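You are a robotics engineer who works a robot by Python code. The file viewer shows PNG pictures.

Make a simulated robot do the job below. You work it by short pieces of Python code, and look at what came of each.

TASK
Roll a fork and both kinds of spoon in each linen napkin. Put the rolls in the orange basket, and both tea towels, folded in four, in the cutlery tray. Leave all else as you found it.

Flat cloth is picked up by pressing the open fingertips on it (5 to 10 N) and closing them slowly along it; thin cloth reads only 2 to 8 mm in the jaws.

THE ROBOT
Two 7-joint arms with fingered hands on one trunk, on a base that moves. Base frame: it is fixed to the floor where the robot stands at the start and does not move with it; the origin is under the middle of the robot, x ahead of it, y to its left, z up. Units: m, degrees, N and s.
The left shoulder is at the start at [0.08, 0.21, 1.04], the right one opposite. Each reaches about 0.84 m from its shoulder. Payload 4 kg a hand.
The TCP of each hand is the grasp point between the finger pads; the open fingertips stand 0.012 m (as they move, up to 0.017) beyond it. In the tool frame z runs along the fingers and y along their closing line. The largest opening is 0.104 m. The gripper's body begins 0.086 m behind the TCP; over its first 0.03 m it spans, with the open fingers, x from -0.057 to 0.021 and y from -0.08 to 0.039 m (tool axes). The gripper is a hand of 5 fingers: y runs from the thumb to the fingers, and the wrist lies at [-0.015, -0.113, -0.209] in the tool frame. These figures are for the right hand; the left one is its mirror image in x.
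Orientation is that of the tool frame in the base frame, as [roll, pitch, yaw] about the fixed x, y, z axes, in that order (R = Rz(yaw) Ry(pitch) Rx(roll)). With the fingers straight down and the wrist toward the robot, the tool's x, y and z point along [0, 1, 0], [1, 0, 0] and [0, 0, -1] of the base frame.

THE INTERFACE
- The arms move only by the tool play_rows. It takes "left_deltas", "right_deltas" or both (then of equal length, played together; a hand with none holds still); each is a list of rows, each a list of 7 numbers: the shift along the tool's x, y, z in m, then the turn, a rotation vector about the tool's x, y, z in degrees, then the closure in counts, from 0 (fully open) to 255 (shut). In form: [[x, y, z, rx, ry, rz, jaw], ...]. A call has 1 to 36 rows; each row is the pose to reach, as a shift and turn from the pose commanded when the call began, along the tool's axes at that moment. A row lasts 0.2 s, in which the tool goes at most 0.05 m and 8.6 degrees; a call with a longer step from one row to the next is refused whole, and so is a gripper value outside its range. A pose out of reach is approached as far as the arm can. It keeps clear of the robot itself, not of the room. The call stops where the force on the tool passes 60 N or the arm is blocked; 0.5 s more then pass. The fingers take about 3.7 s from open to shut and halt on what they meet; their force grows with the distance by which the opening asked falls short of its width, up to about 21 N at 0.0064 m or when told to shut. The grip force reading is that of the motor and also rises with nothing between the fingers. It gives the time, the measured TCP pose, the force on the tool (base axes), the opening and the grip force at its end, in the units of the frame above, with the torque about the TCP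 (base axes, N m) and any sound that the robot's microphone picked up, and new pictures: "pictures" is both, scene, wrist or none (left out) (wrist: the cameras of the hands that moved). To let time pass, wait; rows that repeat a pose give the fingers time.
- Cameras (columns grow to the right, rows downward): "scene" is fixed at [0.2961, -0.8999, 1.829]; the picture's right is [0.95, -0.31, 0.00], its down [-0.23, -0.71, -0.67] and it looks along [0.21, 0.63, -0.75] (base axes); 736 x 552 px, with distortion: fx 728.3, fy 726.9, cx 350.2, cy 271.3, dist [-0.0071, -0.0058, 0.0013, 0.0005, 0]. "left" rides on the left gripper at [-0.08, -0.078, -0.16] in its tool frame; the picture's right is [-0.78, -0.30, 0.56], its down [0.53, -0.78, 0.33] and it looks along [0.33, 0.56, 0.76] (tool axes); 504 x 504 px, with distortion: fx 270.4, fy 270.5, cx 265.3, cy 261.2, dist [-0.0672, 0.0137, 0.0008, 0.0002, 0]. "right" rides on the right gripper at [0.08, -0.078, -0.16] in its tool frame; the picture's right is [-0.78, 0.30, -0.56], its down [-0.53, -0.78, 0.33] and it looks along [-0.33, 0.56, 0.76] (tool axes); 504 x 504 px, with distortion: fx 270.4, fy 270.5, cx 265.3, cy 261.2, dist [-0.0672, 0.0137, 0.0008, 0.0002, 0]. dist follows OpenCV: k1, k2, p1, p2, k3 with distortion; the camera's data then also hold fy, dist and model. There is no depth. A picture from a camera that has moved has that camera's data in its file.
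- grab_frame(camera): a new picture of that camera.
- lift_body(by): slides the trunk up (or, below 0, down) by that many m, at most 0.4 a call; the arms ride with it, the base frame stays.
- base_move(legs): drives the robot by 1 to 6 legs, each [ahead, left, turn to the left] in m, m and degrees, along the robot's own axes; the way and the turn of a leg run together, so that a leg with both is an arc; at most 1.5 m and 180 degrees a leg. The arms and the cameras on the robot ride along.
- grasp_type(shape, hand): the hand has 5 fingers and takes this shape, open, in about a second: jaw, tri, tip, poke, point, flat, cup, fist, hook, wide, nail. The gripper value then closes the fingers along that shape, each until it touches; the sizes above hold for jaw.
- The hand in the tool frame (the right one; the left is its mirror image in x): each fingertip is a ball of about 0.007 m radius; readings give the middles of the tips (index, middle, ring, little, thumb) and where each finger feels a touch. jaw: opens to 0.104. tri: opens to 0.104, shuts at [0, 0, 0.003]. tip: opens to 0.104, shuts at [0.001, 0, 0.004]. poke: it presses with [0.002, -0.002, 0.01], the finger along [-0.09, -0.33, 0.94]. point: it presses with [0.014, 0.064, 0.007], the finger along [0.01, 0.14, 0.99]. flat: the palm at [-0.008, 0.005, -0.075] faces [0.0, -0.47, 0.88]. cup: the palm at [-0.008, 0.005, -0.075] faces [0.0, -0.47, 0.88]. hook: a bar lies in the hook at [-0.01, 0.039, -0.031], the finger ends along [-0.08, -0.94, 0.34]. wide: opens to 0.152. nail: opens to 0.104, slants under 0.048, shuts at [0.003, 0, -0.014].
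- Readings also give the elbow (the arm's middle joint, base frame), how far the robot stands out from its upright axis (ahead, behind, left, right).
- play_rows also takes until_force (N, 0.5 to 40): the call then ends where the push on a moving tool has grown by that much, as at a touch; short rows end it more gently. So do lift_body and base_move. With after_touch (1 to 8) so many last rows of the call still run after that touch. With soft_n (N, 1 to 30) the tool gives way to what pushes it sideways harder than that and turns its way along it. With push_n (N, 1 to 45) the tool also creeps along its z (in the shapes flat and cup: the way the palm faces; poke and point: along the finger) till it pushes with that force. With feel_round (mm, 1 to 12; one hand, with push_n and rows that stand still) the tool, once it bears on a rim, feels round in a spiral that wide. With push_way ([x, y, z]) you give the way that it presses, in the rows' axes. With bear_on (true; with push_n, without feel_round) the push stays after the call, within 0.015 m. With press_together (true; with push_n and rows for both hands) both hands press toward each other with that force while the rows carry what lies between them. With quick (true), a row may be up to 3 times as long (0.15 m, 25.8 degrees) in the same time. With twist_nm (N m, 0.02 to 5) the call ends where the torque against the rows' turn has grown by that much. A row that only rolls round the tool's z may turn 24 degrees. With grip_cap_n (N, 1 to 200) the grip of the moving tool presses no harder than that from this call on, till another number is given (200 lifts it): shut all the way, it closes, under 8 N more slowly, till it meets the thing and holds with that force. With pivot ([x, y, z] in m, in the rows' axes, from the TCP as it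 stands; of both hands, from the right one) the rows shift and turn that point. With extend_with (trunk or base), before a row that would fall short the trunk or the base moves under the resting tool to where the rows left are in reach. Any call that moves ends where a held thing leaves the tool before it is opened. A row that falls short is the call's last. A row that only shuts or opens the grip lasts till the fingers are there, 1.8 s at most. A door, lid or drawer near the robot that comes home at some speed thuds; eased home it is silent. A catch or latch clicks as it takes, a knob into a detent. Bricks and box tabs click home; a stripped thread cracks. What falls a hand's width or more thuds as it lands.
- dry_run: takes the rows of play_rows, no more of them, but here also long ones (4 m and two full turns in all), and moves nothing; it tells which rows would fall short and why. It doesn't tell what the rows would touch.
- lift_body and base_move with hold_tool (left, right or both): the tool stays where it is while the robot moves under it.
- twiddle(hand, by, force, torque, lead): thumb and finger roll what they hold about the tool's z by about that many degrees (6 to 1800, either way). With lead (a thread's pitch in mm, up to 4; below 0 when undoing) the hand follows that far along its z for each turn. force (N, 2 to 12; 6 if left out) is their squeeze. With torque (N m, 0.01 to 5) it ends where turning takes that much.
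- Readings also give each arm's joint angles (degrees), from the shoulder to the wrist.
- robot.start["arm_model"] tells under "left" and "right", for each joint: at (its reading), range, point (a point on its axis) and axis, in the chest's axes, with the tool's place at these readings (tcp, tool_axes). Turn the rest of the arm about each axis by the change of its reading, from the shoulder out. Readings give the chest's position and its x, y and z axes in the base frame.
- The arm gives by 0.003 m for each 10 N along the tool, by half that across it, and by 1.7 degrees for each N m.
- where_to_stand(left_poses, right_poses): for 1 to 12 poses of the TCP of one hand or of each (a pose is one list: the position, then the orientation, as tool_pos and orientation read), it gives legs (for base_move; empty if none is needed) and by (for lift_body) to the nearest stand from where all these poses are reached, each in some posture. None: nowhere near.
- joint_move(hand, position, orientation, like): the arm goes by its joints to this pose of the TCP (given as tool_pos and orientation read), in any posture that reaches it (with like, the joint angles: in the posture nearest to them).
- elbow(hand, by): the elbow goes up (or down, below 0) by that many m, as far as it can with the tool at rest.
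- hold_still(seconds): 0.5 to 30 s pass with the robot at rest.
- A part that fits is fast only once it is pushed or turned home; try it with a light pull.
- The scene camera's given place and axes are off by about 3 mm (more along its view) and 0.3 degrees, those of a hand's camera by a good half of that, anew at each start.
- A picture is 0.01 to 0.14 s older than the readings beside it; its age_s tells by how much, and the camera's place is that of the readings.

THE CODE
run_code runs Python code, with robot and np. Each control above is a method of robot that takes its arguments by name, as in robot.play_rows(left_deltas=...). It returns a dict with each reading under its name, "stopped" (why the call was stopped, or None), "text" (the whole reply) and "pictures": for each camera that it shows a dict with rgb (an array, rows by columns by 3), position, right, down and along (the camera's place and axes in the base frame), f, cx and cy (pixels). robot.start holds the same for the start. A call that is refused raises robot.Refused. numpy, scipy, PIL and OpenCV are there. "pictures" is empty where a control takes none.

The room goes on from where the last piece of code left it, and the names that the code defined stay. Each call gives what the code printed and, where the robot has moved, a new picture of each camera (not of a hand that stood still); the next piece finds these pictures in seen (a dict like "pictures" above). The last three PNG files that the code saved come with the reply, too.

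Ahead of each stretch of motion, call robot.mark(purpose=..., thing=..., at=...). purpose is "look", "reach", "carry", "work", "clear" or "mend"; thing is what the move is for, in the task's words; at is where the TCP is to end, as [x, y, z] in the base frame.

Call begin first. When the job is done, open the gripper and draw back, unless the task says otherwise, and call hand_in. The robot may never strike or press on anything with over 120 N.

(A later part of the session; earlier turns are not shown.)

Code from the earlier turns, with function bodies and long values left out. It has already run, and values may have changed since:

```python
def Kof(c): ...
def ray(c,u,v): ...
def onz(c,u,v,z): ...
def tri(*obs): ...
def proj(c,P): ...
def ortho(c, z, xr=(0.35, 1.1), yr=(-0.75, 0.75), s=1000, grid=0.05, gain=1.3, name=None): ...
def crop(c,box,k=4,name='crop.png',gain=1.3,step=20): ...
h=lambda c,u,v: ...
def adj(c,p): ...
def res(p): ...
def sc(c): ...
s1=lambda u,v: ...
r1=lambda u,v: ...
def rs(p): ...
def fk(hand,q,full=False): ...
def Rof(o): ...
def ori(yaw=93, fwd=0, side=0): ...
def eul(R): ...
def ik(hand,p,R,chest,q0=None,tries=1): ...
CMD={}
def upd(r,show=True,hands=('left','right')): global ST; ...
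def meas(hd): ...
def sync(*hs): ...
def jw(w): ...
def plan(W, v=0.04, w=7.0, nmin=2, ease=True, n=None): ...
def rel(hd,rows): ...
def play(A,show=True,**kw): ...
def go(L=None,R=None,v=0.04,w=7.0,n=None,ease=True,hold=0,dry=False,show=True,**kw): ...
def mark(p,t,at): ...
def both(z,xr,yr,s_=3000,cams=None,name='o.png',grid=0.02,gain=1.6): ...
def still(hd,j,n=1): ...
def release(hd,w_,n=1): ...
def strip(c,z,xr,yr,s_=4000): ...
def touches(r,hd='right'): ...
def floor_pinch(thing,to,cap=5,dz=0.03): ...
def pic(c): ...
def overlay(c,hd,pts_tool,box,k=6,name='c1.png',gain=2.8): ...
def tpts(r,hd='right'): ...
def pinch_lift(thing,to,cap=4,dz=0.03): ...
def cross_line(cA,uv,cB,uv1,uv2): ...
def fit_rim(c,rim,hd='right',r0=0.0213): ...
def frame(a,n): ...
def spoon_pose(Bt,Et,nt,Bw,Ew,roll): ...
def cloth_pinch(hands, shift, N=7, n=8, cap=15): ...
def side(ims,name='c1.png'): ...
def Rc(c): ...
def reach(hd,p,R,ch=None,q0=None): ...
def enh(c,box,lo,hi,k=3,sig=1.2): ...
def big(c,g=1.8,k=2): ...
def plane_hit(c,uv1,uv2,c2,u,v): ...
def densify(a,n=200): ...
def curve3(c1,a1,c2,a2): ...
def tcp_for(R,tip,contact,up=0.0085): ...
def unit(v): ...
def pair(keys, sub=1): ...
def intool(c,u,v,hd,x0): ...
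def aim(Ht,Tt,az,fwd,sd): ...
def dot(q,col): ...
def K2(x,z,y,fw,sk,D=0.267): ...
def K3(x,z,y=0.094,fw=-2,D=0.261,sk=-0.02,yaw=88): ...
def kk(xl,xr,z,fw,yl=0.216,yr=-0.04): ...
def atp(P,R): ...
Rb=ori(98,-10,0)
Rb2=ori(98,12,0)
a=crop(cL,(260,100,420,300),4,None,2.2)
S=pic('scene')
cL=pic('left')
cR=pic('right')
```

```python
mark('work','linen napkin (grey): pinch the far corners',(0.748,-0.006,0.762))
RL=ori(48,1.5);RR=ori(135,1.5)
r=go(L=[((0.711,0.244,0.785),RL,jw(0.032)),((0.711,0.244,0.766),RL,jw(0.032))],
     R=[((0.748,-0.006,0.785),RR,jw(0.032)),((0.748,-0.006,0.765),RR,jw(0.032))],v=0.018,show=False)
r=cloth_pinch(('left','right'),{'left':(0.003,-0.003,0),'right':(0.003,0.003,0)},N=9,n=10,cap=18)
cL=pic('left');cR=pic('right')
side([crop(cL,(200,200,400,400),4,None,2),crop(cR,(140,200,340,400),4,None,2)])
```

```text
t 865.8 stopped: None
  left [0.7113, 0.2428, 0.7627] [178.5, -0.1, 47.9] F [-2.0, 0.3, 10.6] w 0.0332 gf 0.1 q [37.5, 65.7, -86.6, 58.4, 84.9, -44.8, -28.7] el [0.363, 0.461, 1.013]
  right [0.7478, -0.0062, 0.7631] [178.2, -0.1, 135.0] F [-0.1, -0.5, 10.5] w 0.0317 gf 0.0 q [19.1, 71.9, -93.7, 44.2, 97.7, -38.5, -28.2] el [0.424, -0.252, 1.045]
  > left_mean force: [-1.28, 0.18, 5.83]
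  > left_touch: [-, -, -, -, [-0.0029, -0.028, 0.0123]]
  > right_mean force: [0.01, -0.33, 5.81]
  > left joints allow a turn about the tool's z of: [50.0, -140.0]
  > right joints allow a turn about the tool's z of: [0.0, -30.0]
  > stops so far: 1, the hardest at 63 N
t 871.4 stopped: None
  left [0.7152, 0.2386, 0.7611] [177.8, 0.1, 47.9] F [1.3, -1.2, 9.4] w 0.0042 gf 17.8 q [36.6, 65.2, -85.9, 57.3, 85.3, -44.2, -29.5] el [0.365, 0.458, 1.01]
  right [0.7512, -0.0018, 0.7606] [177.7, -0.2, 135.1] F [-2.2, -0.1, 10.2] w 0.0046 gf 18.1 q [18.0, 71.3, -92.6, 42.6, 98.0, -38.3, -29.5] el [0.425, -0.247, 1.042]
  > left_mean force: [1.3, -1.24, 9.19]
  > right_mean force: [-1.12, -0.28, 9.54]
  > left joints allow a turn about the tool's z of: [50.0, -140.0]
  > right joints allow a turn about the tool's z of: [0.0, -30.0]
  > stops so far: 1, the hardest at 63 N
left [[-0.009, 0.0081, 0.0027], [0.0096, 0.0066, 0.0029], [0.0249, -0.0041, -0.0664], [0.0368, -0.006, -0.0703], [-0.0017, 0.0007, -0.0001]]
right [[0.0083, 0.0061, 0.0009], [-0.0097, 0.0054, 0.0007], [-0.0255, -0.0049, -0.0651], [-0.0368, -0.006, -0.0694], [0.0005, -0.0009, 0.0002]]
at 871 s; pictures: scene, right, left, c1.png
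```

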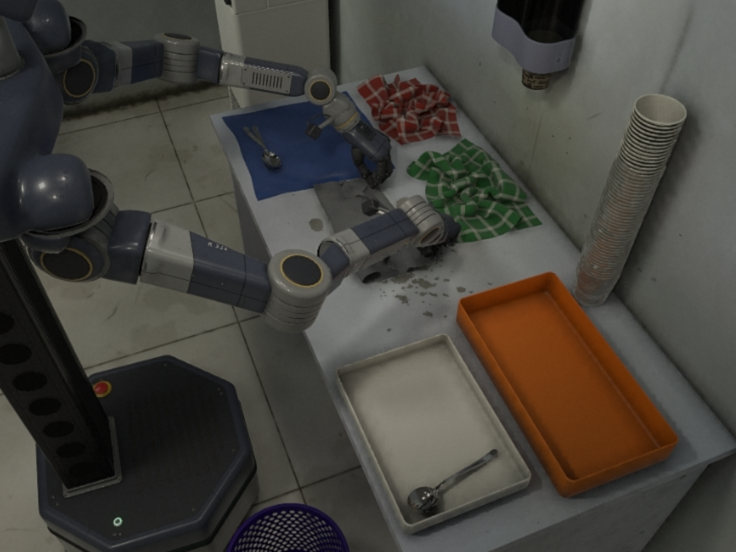

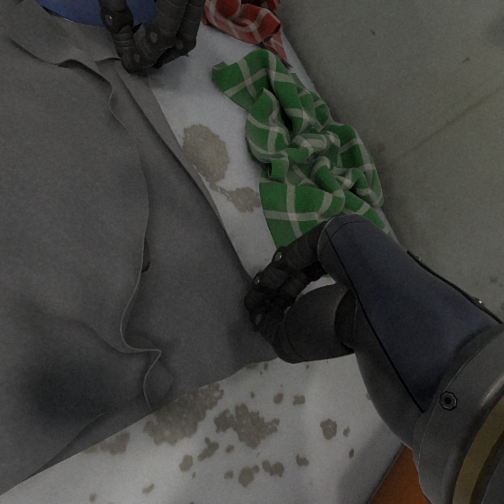

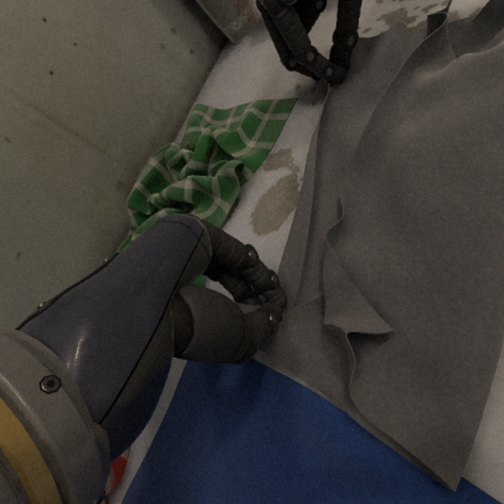

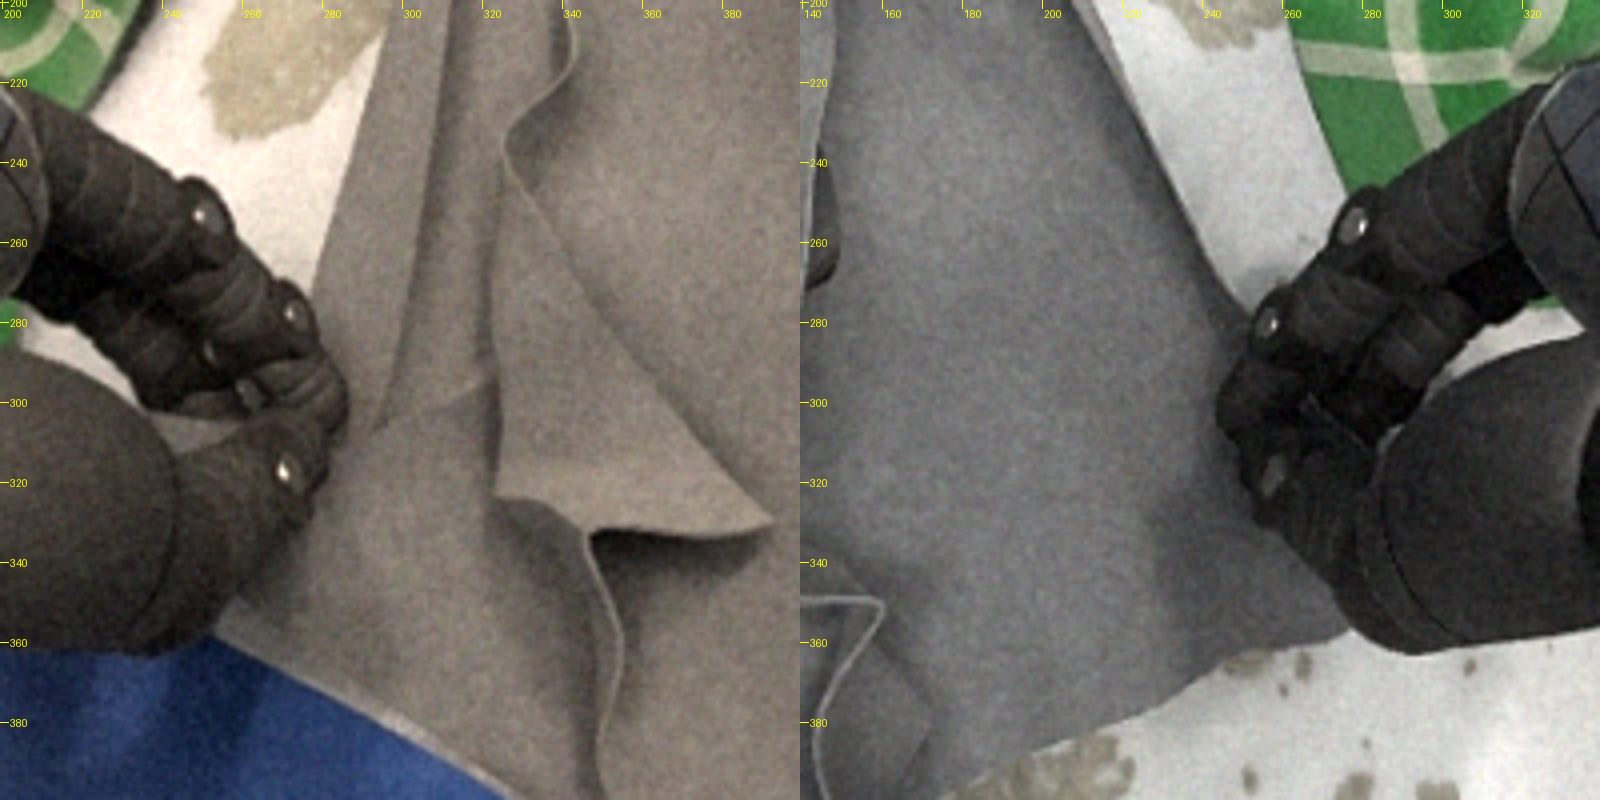

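```python
mark('work','linen napkin (grey): roll the far part over the cutlery',(0.645,-0.008,0.868))
r=go(L=[((0.705,0.238,0.785),ori(50,1.5),None),((0.655,0.236,0.835),ori(58,1.5),None),((0.612,0.235,0.874),ori(66,0),None)],
     R=[((0.742,-0.003,0.785),ori(134,1.5),None),((0.69,-0.006,0.835),ori(128,1.5),None),((0.645,-0.008,0.874),ori(122,0),None)],v=0.012)
S=pic('scene');cL=pic('left');cR=pic('right')
side([crop(cL,(240,40,504,504),2,None,2),crop(cR,(0,40,300,504),2,None,2)])
```

```text
t 875.1 stopped: None
  left [0.6111, 0.236, 0.8682] [-179.5, -0.6, 65.8] F [0.7, -2.2, -0.1] w 0.0026 gf 18.1 q [52.8, 75.7, -90.1, 99.6, 60.0, -58.9, 26.1] el [0.319, 0.523, 1.063]
  right [0.6451, -0.0076, 0.8674] [-179.3, 0.1, 121.9] F [0.5, 0.2, -1.0] w 0.0022 gf 17.7 q [34.4, 90.9, -102.8, 88.0, 72.9, -44.2, 30.9] el [0.397, -0.326, 1.146]
  > left joints allow a turn about the tool's z of: [170.0, -160.0]
  > right joints allow a turn about the tool's z of: [150.0, -110.0]
  > stops so far: 1, the hardest at 63 N
at 875 s; pictures: scene, right, left, c1.png
```

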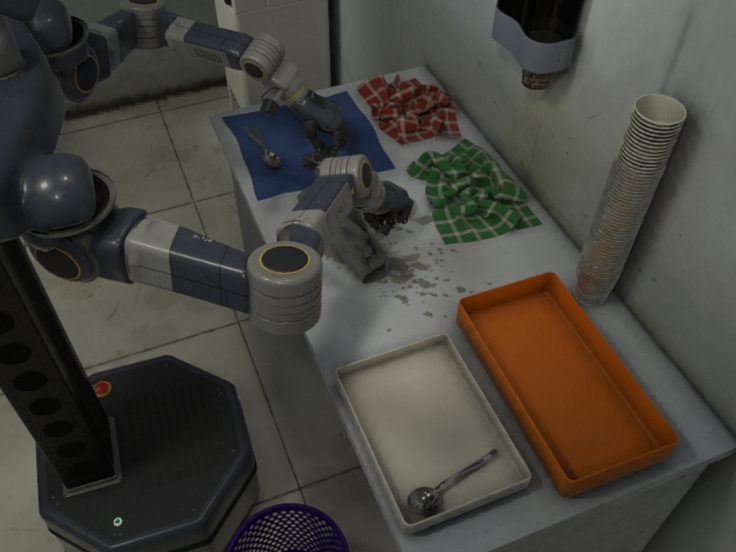

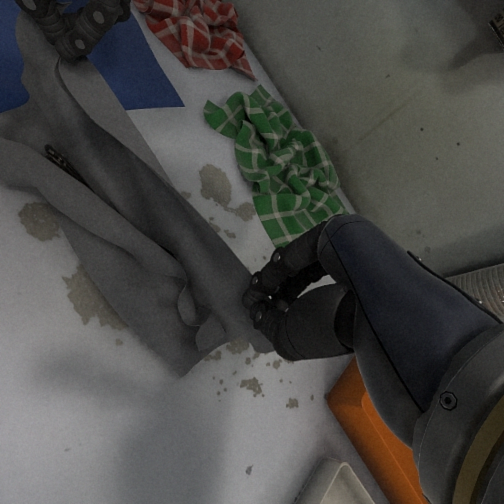

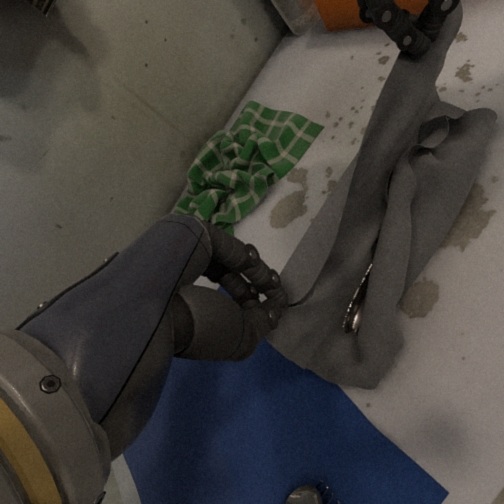

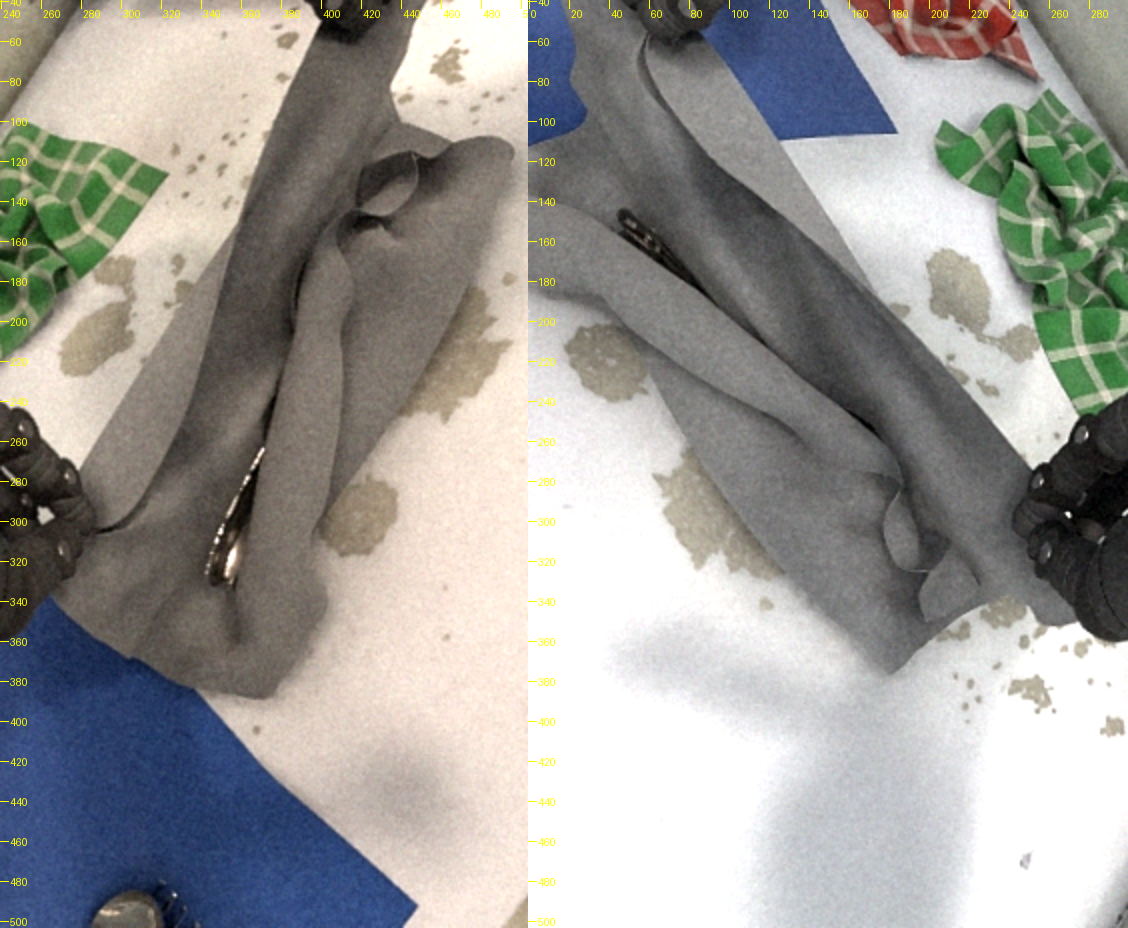

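```python
both(0.762,(0.52,0.72),(-0.06,0.30),s_=2600,cams=[S,cL,cR],name='o.png',grid=0.02,gain=2.0)
print(tri((cL,350,332),(cR,48,147)))
```

```text
(array([0.597 , 0.2245, 0.7543]), [0.0019, 0.0019])
at 875 s; pictures: o.png
```

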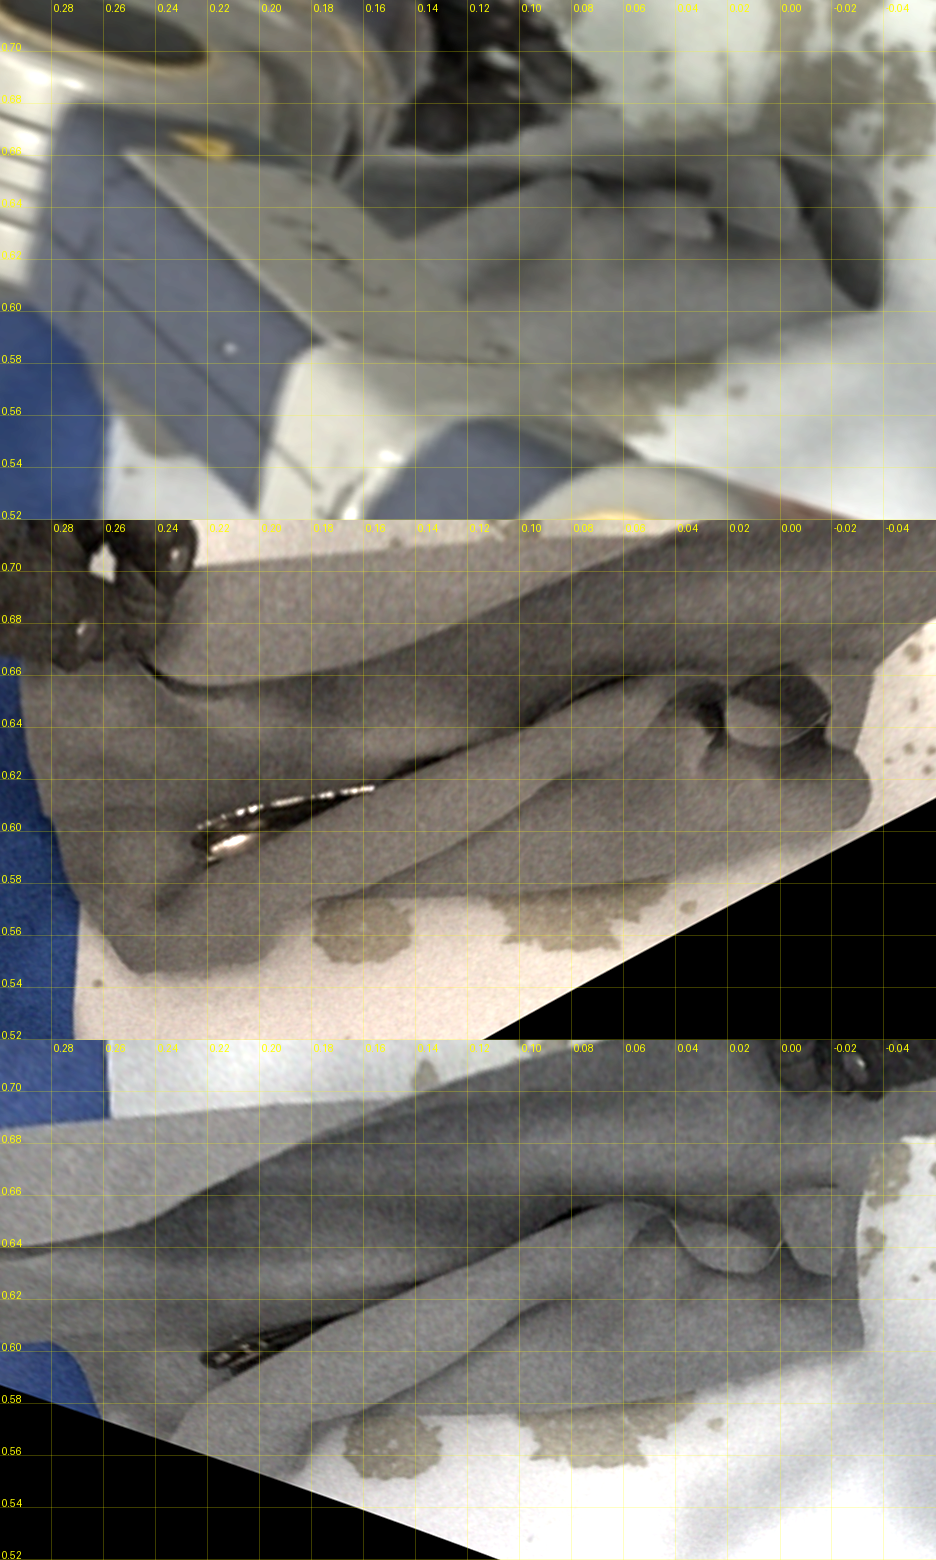

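```python
mark('mend','linen napkin (grey): slide the cutlery toward the near edge',(0.64,-0.01,0.925))
r=go(L=[((0.622,0.232,0.928),ori(70,0),None)],R=[((0.64,-0.012,0.925),ori(118,0),None)],v=0.011)
S=pic('scene');cL=pic('left');cR=pic('right')
both(0.762,(0.50,0.70),(-0.06,0.30),s_=2600,cams=[S,cL,cR],name='o.png',grid=0.02,gain=2.0)
```

```text
t 877.1 stopped: None
  left [0.6218, 0.232, 0.9219] [-179.8, -0.3, 69.6] F [-0.7, -0.3, -0.3] w 0.0022 gf 18.1 q [49.9, 81.8, -83.8, 99.2, 64.5, -65.1, 30.8] el [0.335, 0.519, 1.092]
  right [0.6407, -0.0111, 0.9187] [-179.5, 0.4, 118.0] F [-0.1, 0.6, -1.0] w 0.0031 gf 17.5 q [35.6, 97.2, -98.5, 91.5, 76.0, -49.9, 35.8] el [0.391, -0.33, 1.178]
  > left joints allow a turn about the tool's z of: [140.0, -170.0]
  > right joints allow a turn about the tool's z of: [150.0, -120.0]
  > stops so far: 1, the hardest at 63 N
at 877 s; pictures: scene, right, left, o.png
```

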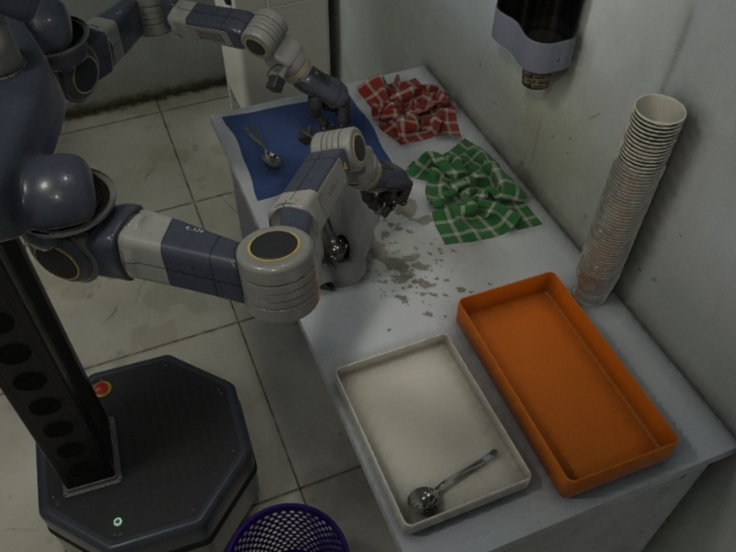

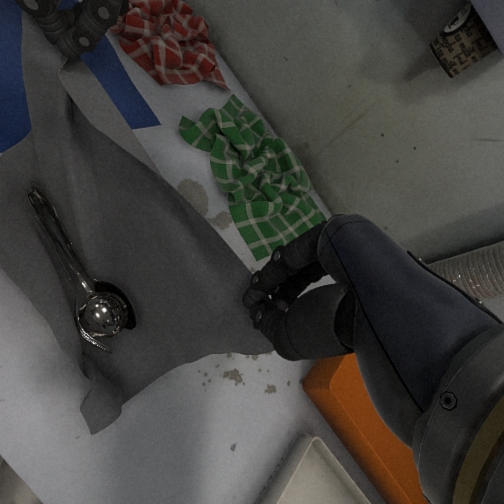

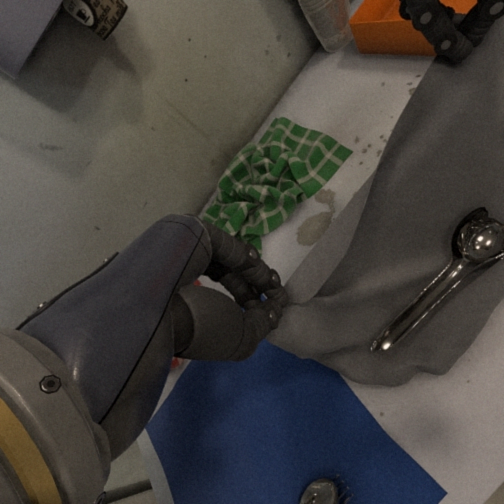

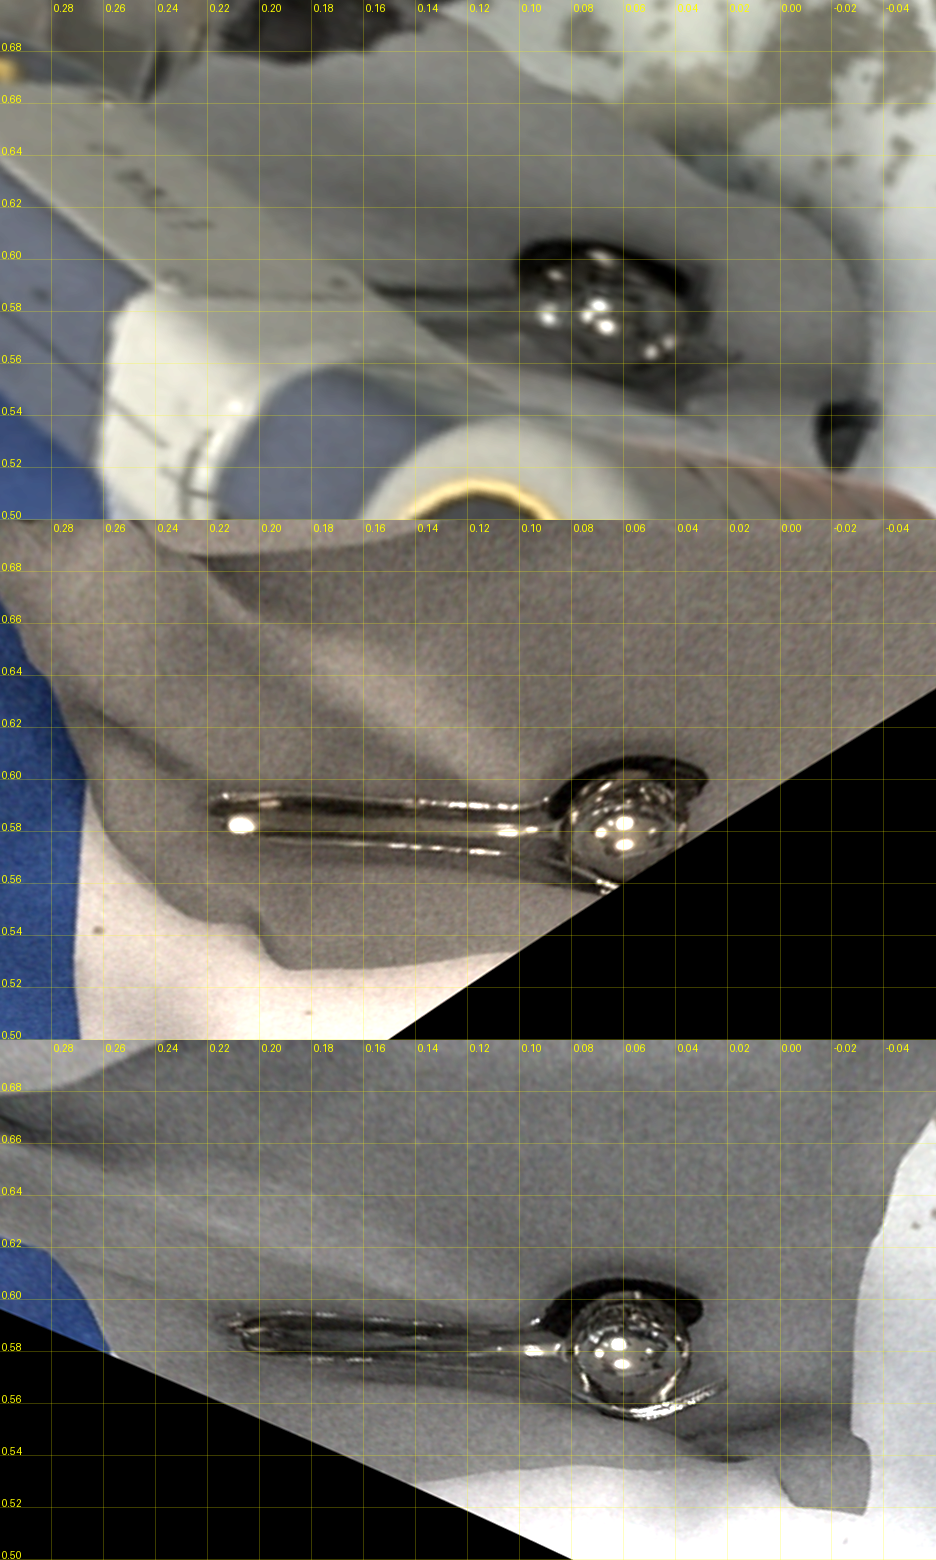

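```python
side([crop(cL,(320,190,504,410),4,None,2.2),crop(cR,(0,220,180,450),4,None,2.2)],'c1.png')
crop(S,(300,215,400,305),10,'s.png',2.0,step=10)
```

```text
at 877 s; pictures: c1.png, s.png
```

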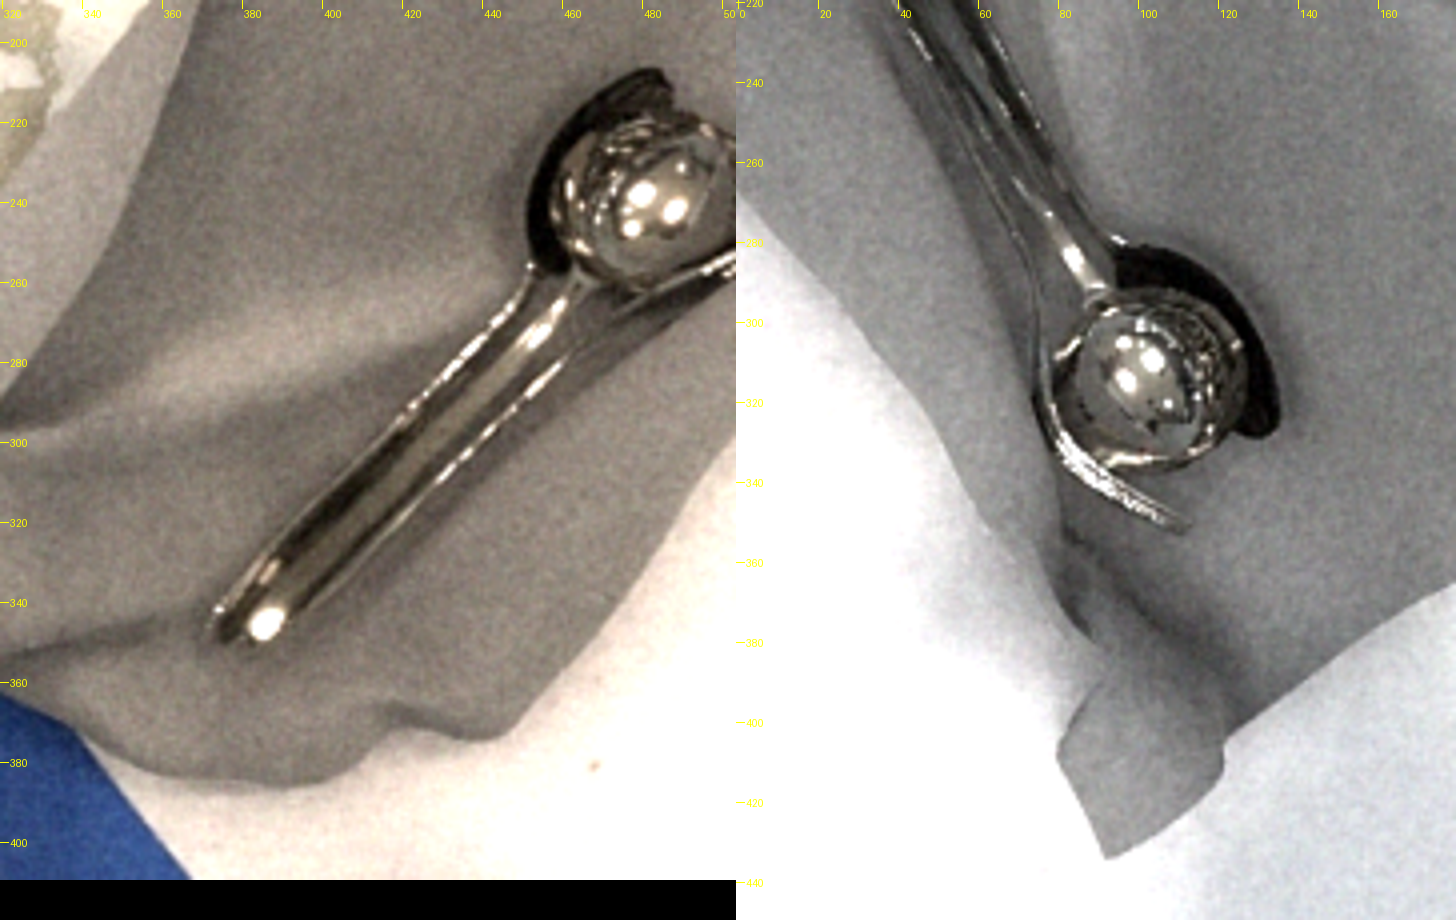

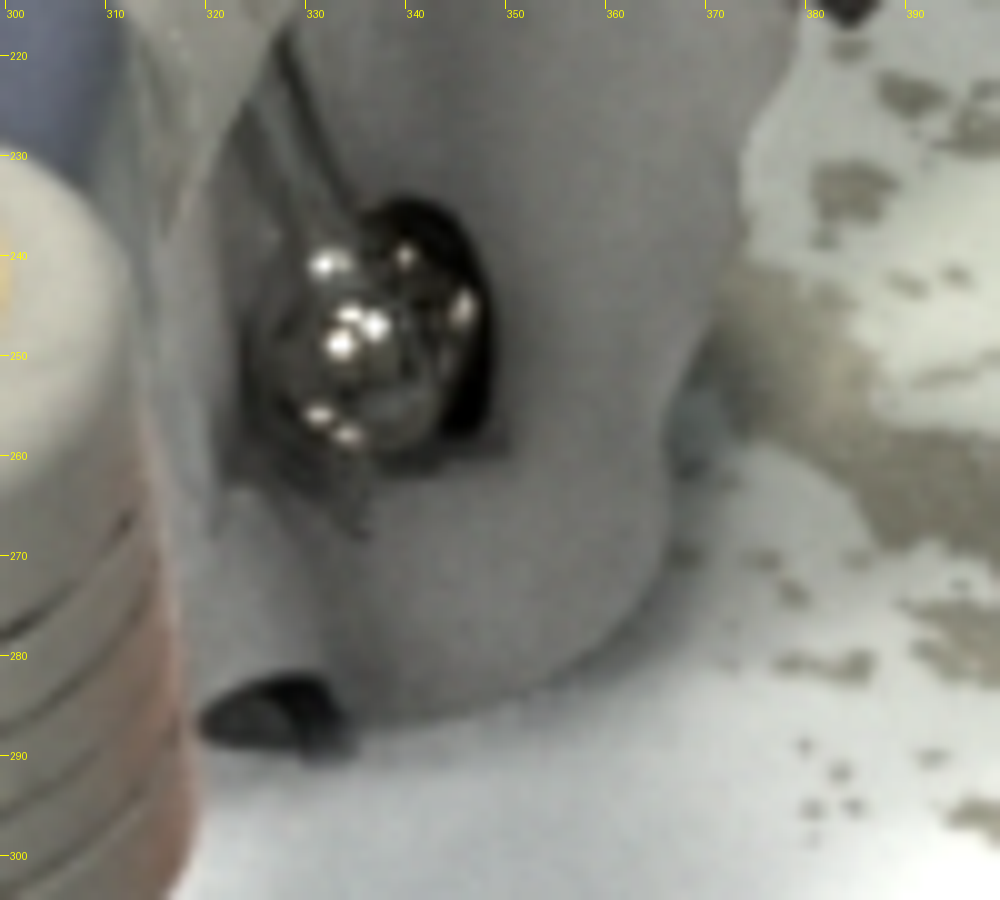

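```python
mark('mend','linen napkin (grey): lay the far part back',(0.85,-0.025,0.80))
sync()
r=go(L=[((0.70,0.228,0.90),ori(76,4),None),((0.765,0.222,0.835),ori(82,9),None),((0.80,0.22,0.808),ori(85,12),None),((0.85,0.218,0.80),ori(85,15),None)],
     R=[((0.71,-0.016,0.90),ori(110,4),None),((0.775,-0.022,0.835),ori(102,9),None),((0.805,-0.024,0.808),ori(98,12),None),((0.852,-0.026,0.80),ori(96,15),None)],v=0.018)
S=pic('scene');cL=pic('left');cR=pic('right')
crop(S,(280,150,500,320),6,'s.png',1.8)
```

```text
t 881.3 stopped: None
  left [0.85, 0.2194, 0.7996] [165.3, -0.6, 84.9] F [-0.7, -0.2, 0.7] w 0.0022 gf 18.0 q [17.1, 70.2, -85.5, 39.7, 43.9, -30.8, 37.4] el [0.423, 0.382, 1.034]
  right [0.8523, -0.0274, 0.7993] [165.3, 0.1, 95.9] F [-1.1, 1.3, -0.8] w 0.0018 gf 18.1 q [9.6, 76.7, -103.5, 36.1, 52.8, -27.3, 50.6] el [0.446, -0.208, 1.073]
  > left joints allow a turn about the tool's z of: [0.0, -60.0]
  > right joints allow a turn about the tool's z of: [50.0, 0.0]
  > stops so far: 1, the hardest at 63 N
at 881 s; pictures: scene, right, left, s.png
```

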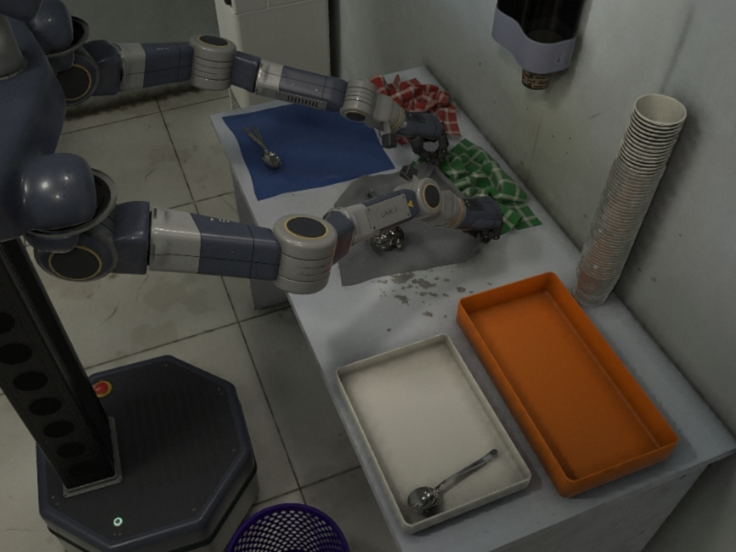

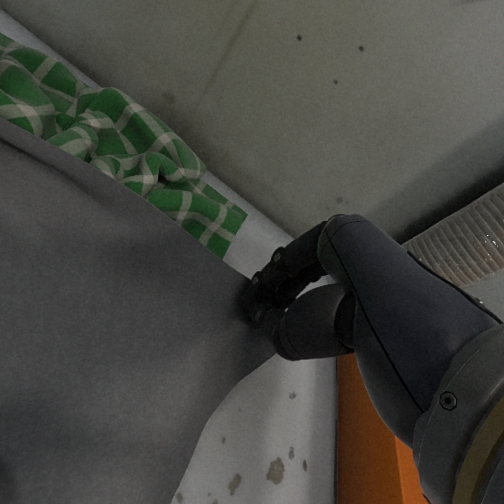

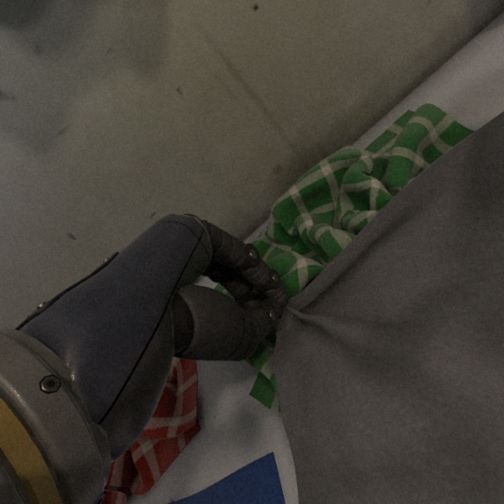

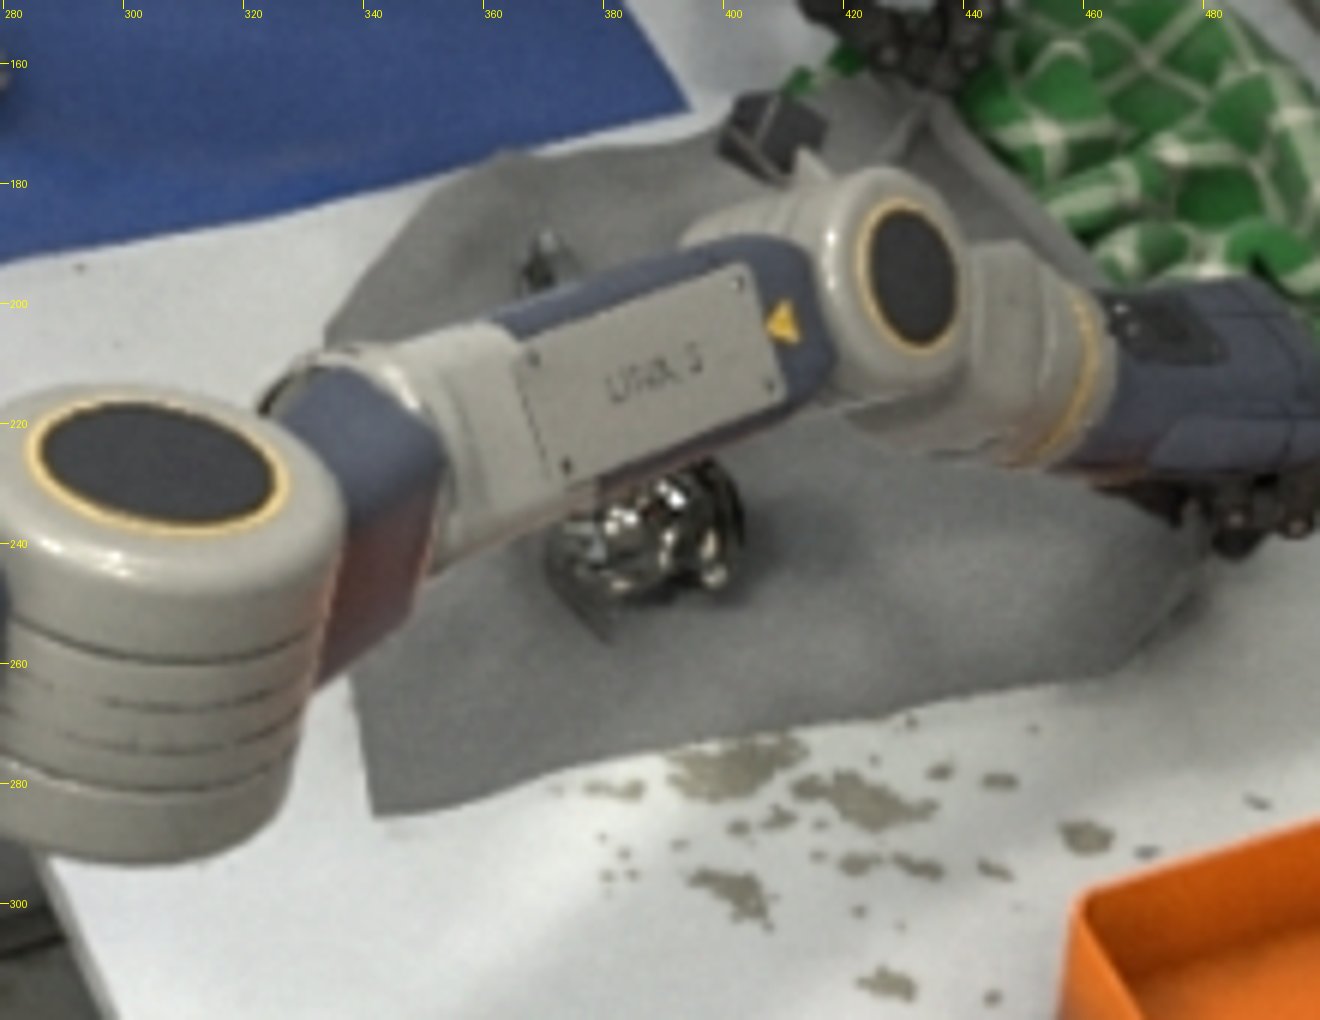

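```python
mark('reach','linen napkin (grey): near edge',(0.58,0.0,0.82))
pl,RL=CMD['left'];pr,RR=CMD['right']
r=play({'left':[(pl,RL,jw(0.026))],'right':[(pr,RR,jw(0.026))]},show=False)
r=go(L=[(pl+[-0.01,0.004,0.045],ori(84,13),jw(0.032)),((0.72,0.225,0.865),ori(45,6),jw(0.032)),((0.60,0.19,0.825),ori(0,1.5),jw(0.032))],
     R=[(pr+[-0.01,-0.004,0.045],ori(97,13),jw(0.032)),((0.71,-0.03,0.865),ori(135,6),jw(0.032)),((0.57,-0.01,0.825),ori(172,1.5),jw(0.032))],v=0.042,w=7.5)
S=pic('scene');cL=pic('left');cR=pic('right')
both(0.755,(0.52,0.90),(-0.08,0.32),s_=1450,cams=[S,cL,cR],name='o.png',grid=0.02,gain=1.8)
```

```text
t 886.4 stopped: None
  left [0.5997, 0.19, 0.8248] [178.9, 0.2, 0.3] F [0.5, -0.3, 2.1] w 0.0317 gf 0.0 q [39.6, 67.9, -81.0, 71.2, 100.2, -72.9, -65.2] el [0.36, 0.471, 1.021]
  right [0.5696, -0.0108, 0.8246] [178.4, 0.1, 171.7] F [0.1, -1.1, 0.2] w 0.0301 gf 0.0 q [42.5, 74.7, -94.9, 84.6, 103.0, -55.0, -48.4] el [0.361, -0.351, 1.059]
  > left joints allow a turn about the tool's z of: [110.0, -220.0]
  > right joints allow a turn about the tool's z of: [190.0, -130.0]
  > stops so far: 1, the hardest at 63 N
at 886 s; pictures: scene, right, left, o.png
```

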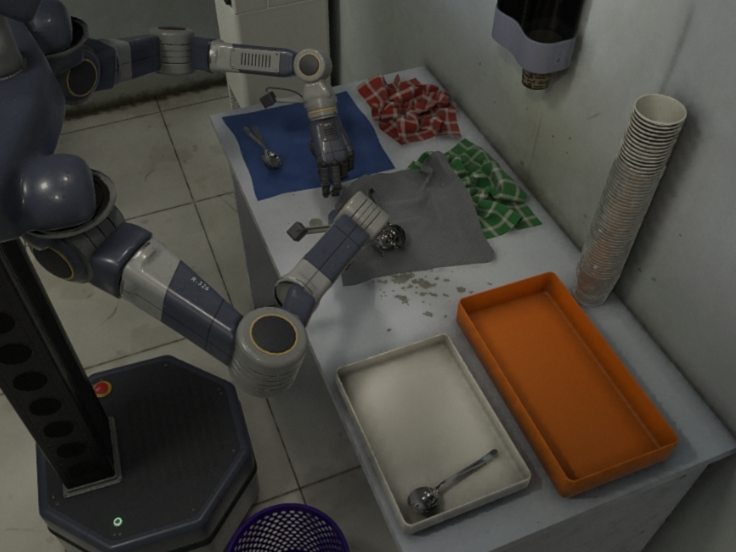

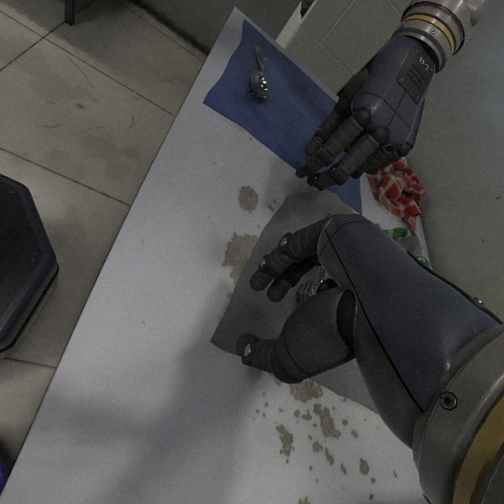

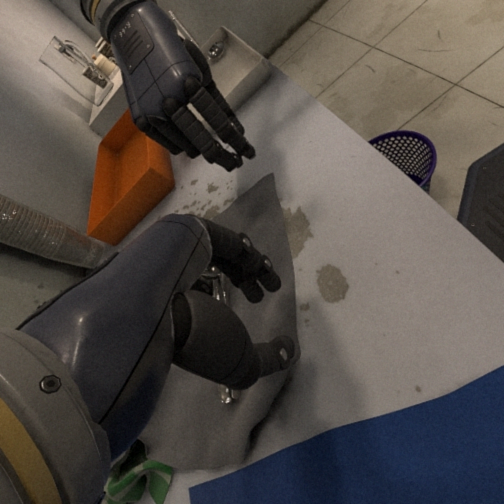

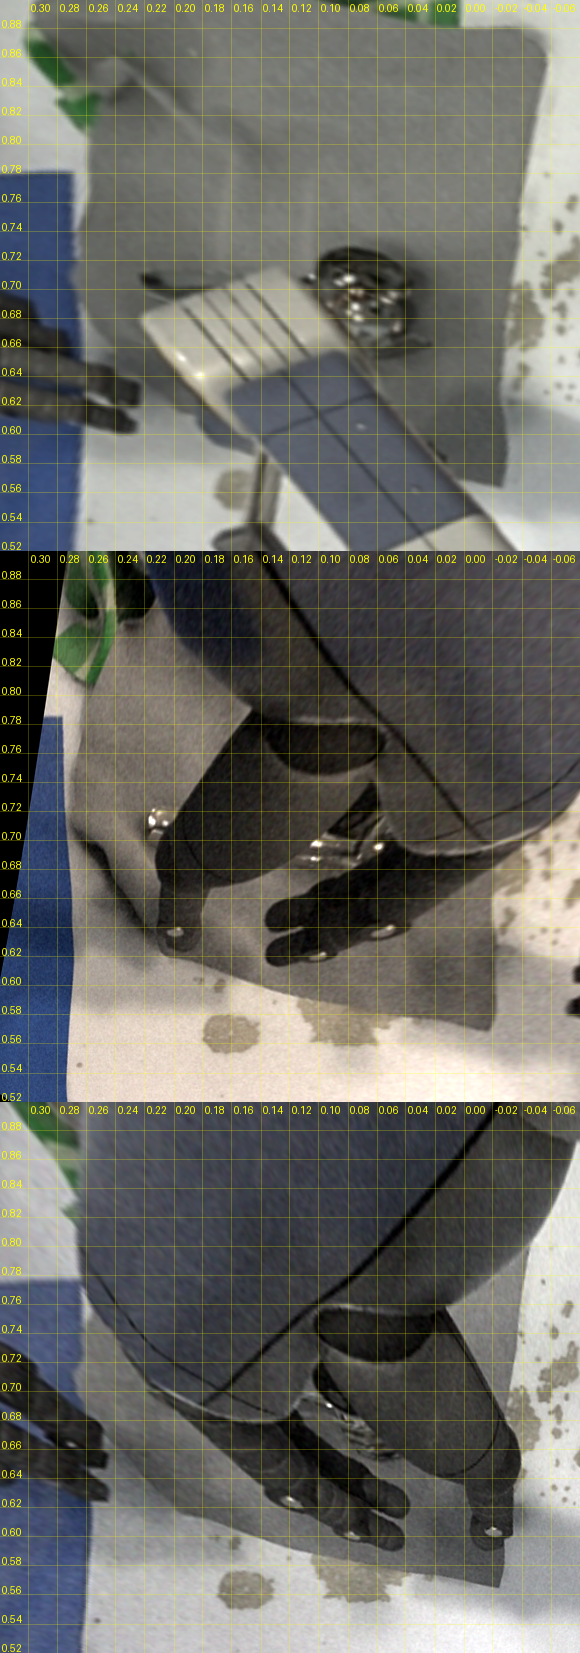

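```python
mark('work','linen napkin (grey): pinch the near edge',(0.581,0.008,0.761))
RL=ori(-18,1.5,0);RR=ori(171,1.5,0)
r=go(L=[((0.616,0.168,0.785),RL,jw(0.032)),((0.6175,0.166,0.766),RL,jw(0.032))],
     R=[((0.579,0.003,0.785),RR,jw(0.032)),((0.580,0.005,0.765),RR,jw(0.032))],v=0.018,hold=1)
cL=pic('left');cR=pic('right')
side([crop(cL,(200,200,400,400),4,None,1.8),crop(cR,(140,200,340,400),4,None,1.8)])
```

```text
t 888.6 stopped: None
  left [0.6172, 0.1673, 0.7664] [178.7, 0.2, -17.8] F [-0.3, -0.3, 2.5] w 0.0317 gf 0.0 q [24.4, 66.0, -80.2, 48.2, 104.5, -79.5, -91.1] el [0.399, 0.41, 1.013]
  right [0.5797, 0.0041, 0.7652] [178.5, -0.1, 170.7] F [-1.6, 0.4, -0.9] w 0.0301 gf 0.0 q [38.2, 68.1, -97.9, 77.0, 100.1, -50.0, -52.0] el [0.368, -0.329, 1.029]
  > left joints allow a turn about the tool's z of: [50.0, -260.0]
  > right joints allow a turn about the tool's z of: [20.0, -120.0]
  > stops so far: 1, the hardest at 63 N
at 889 s; pictures: scene, right, left, c1.png
```

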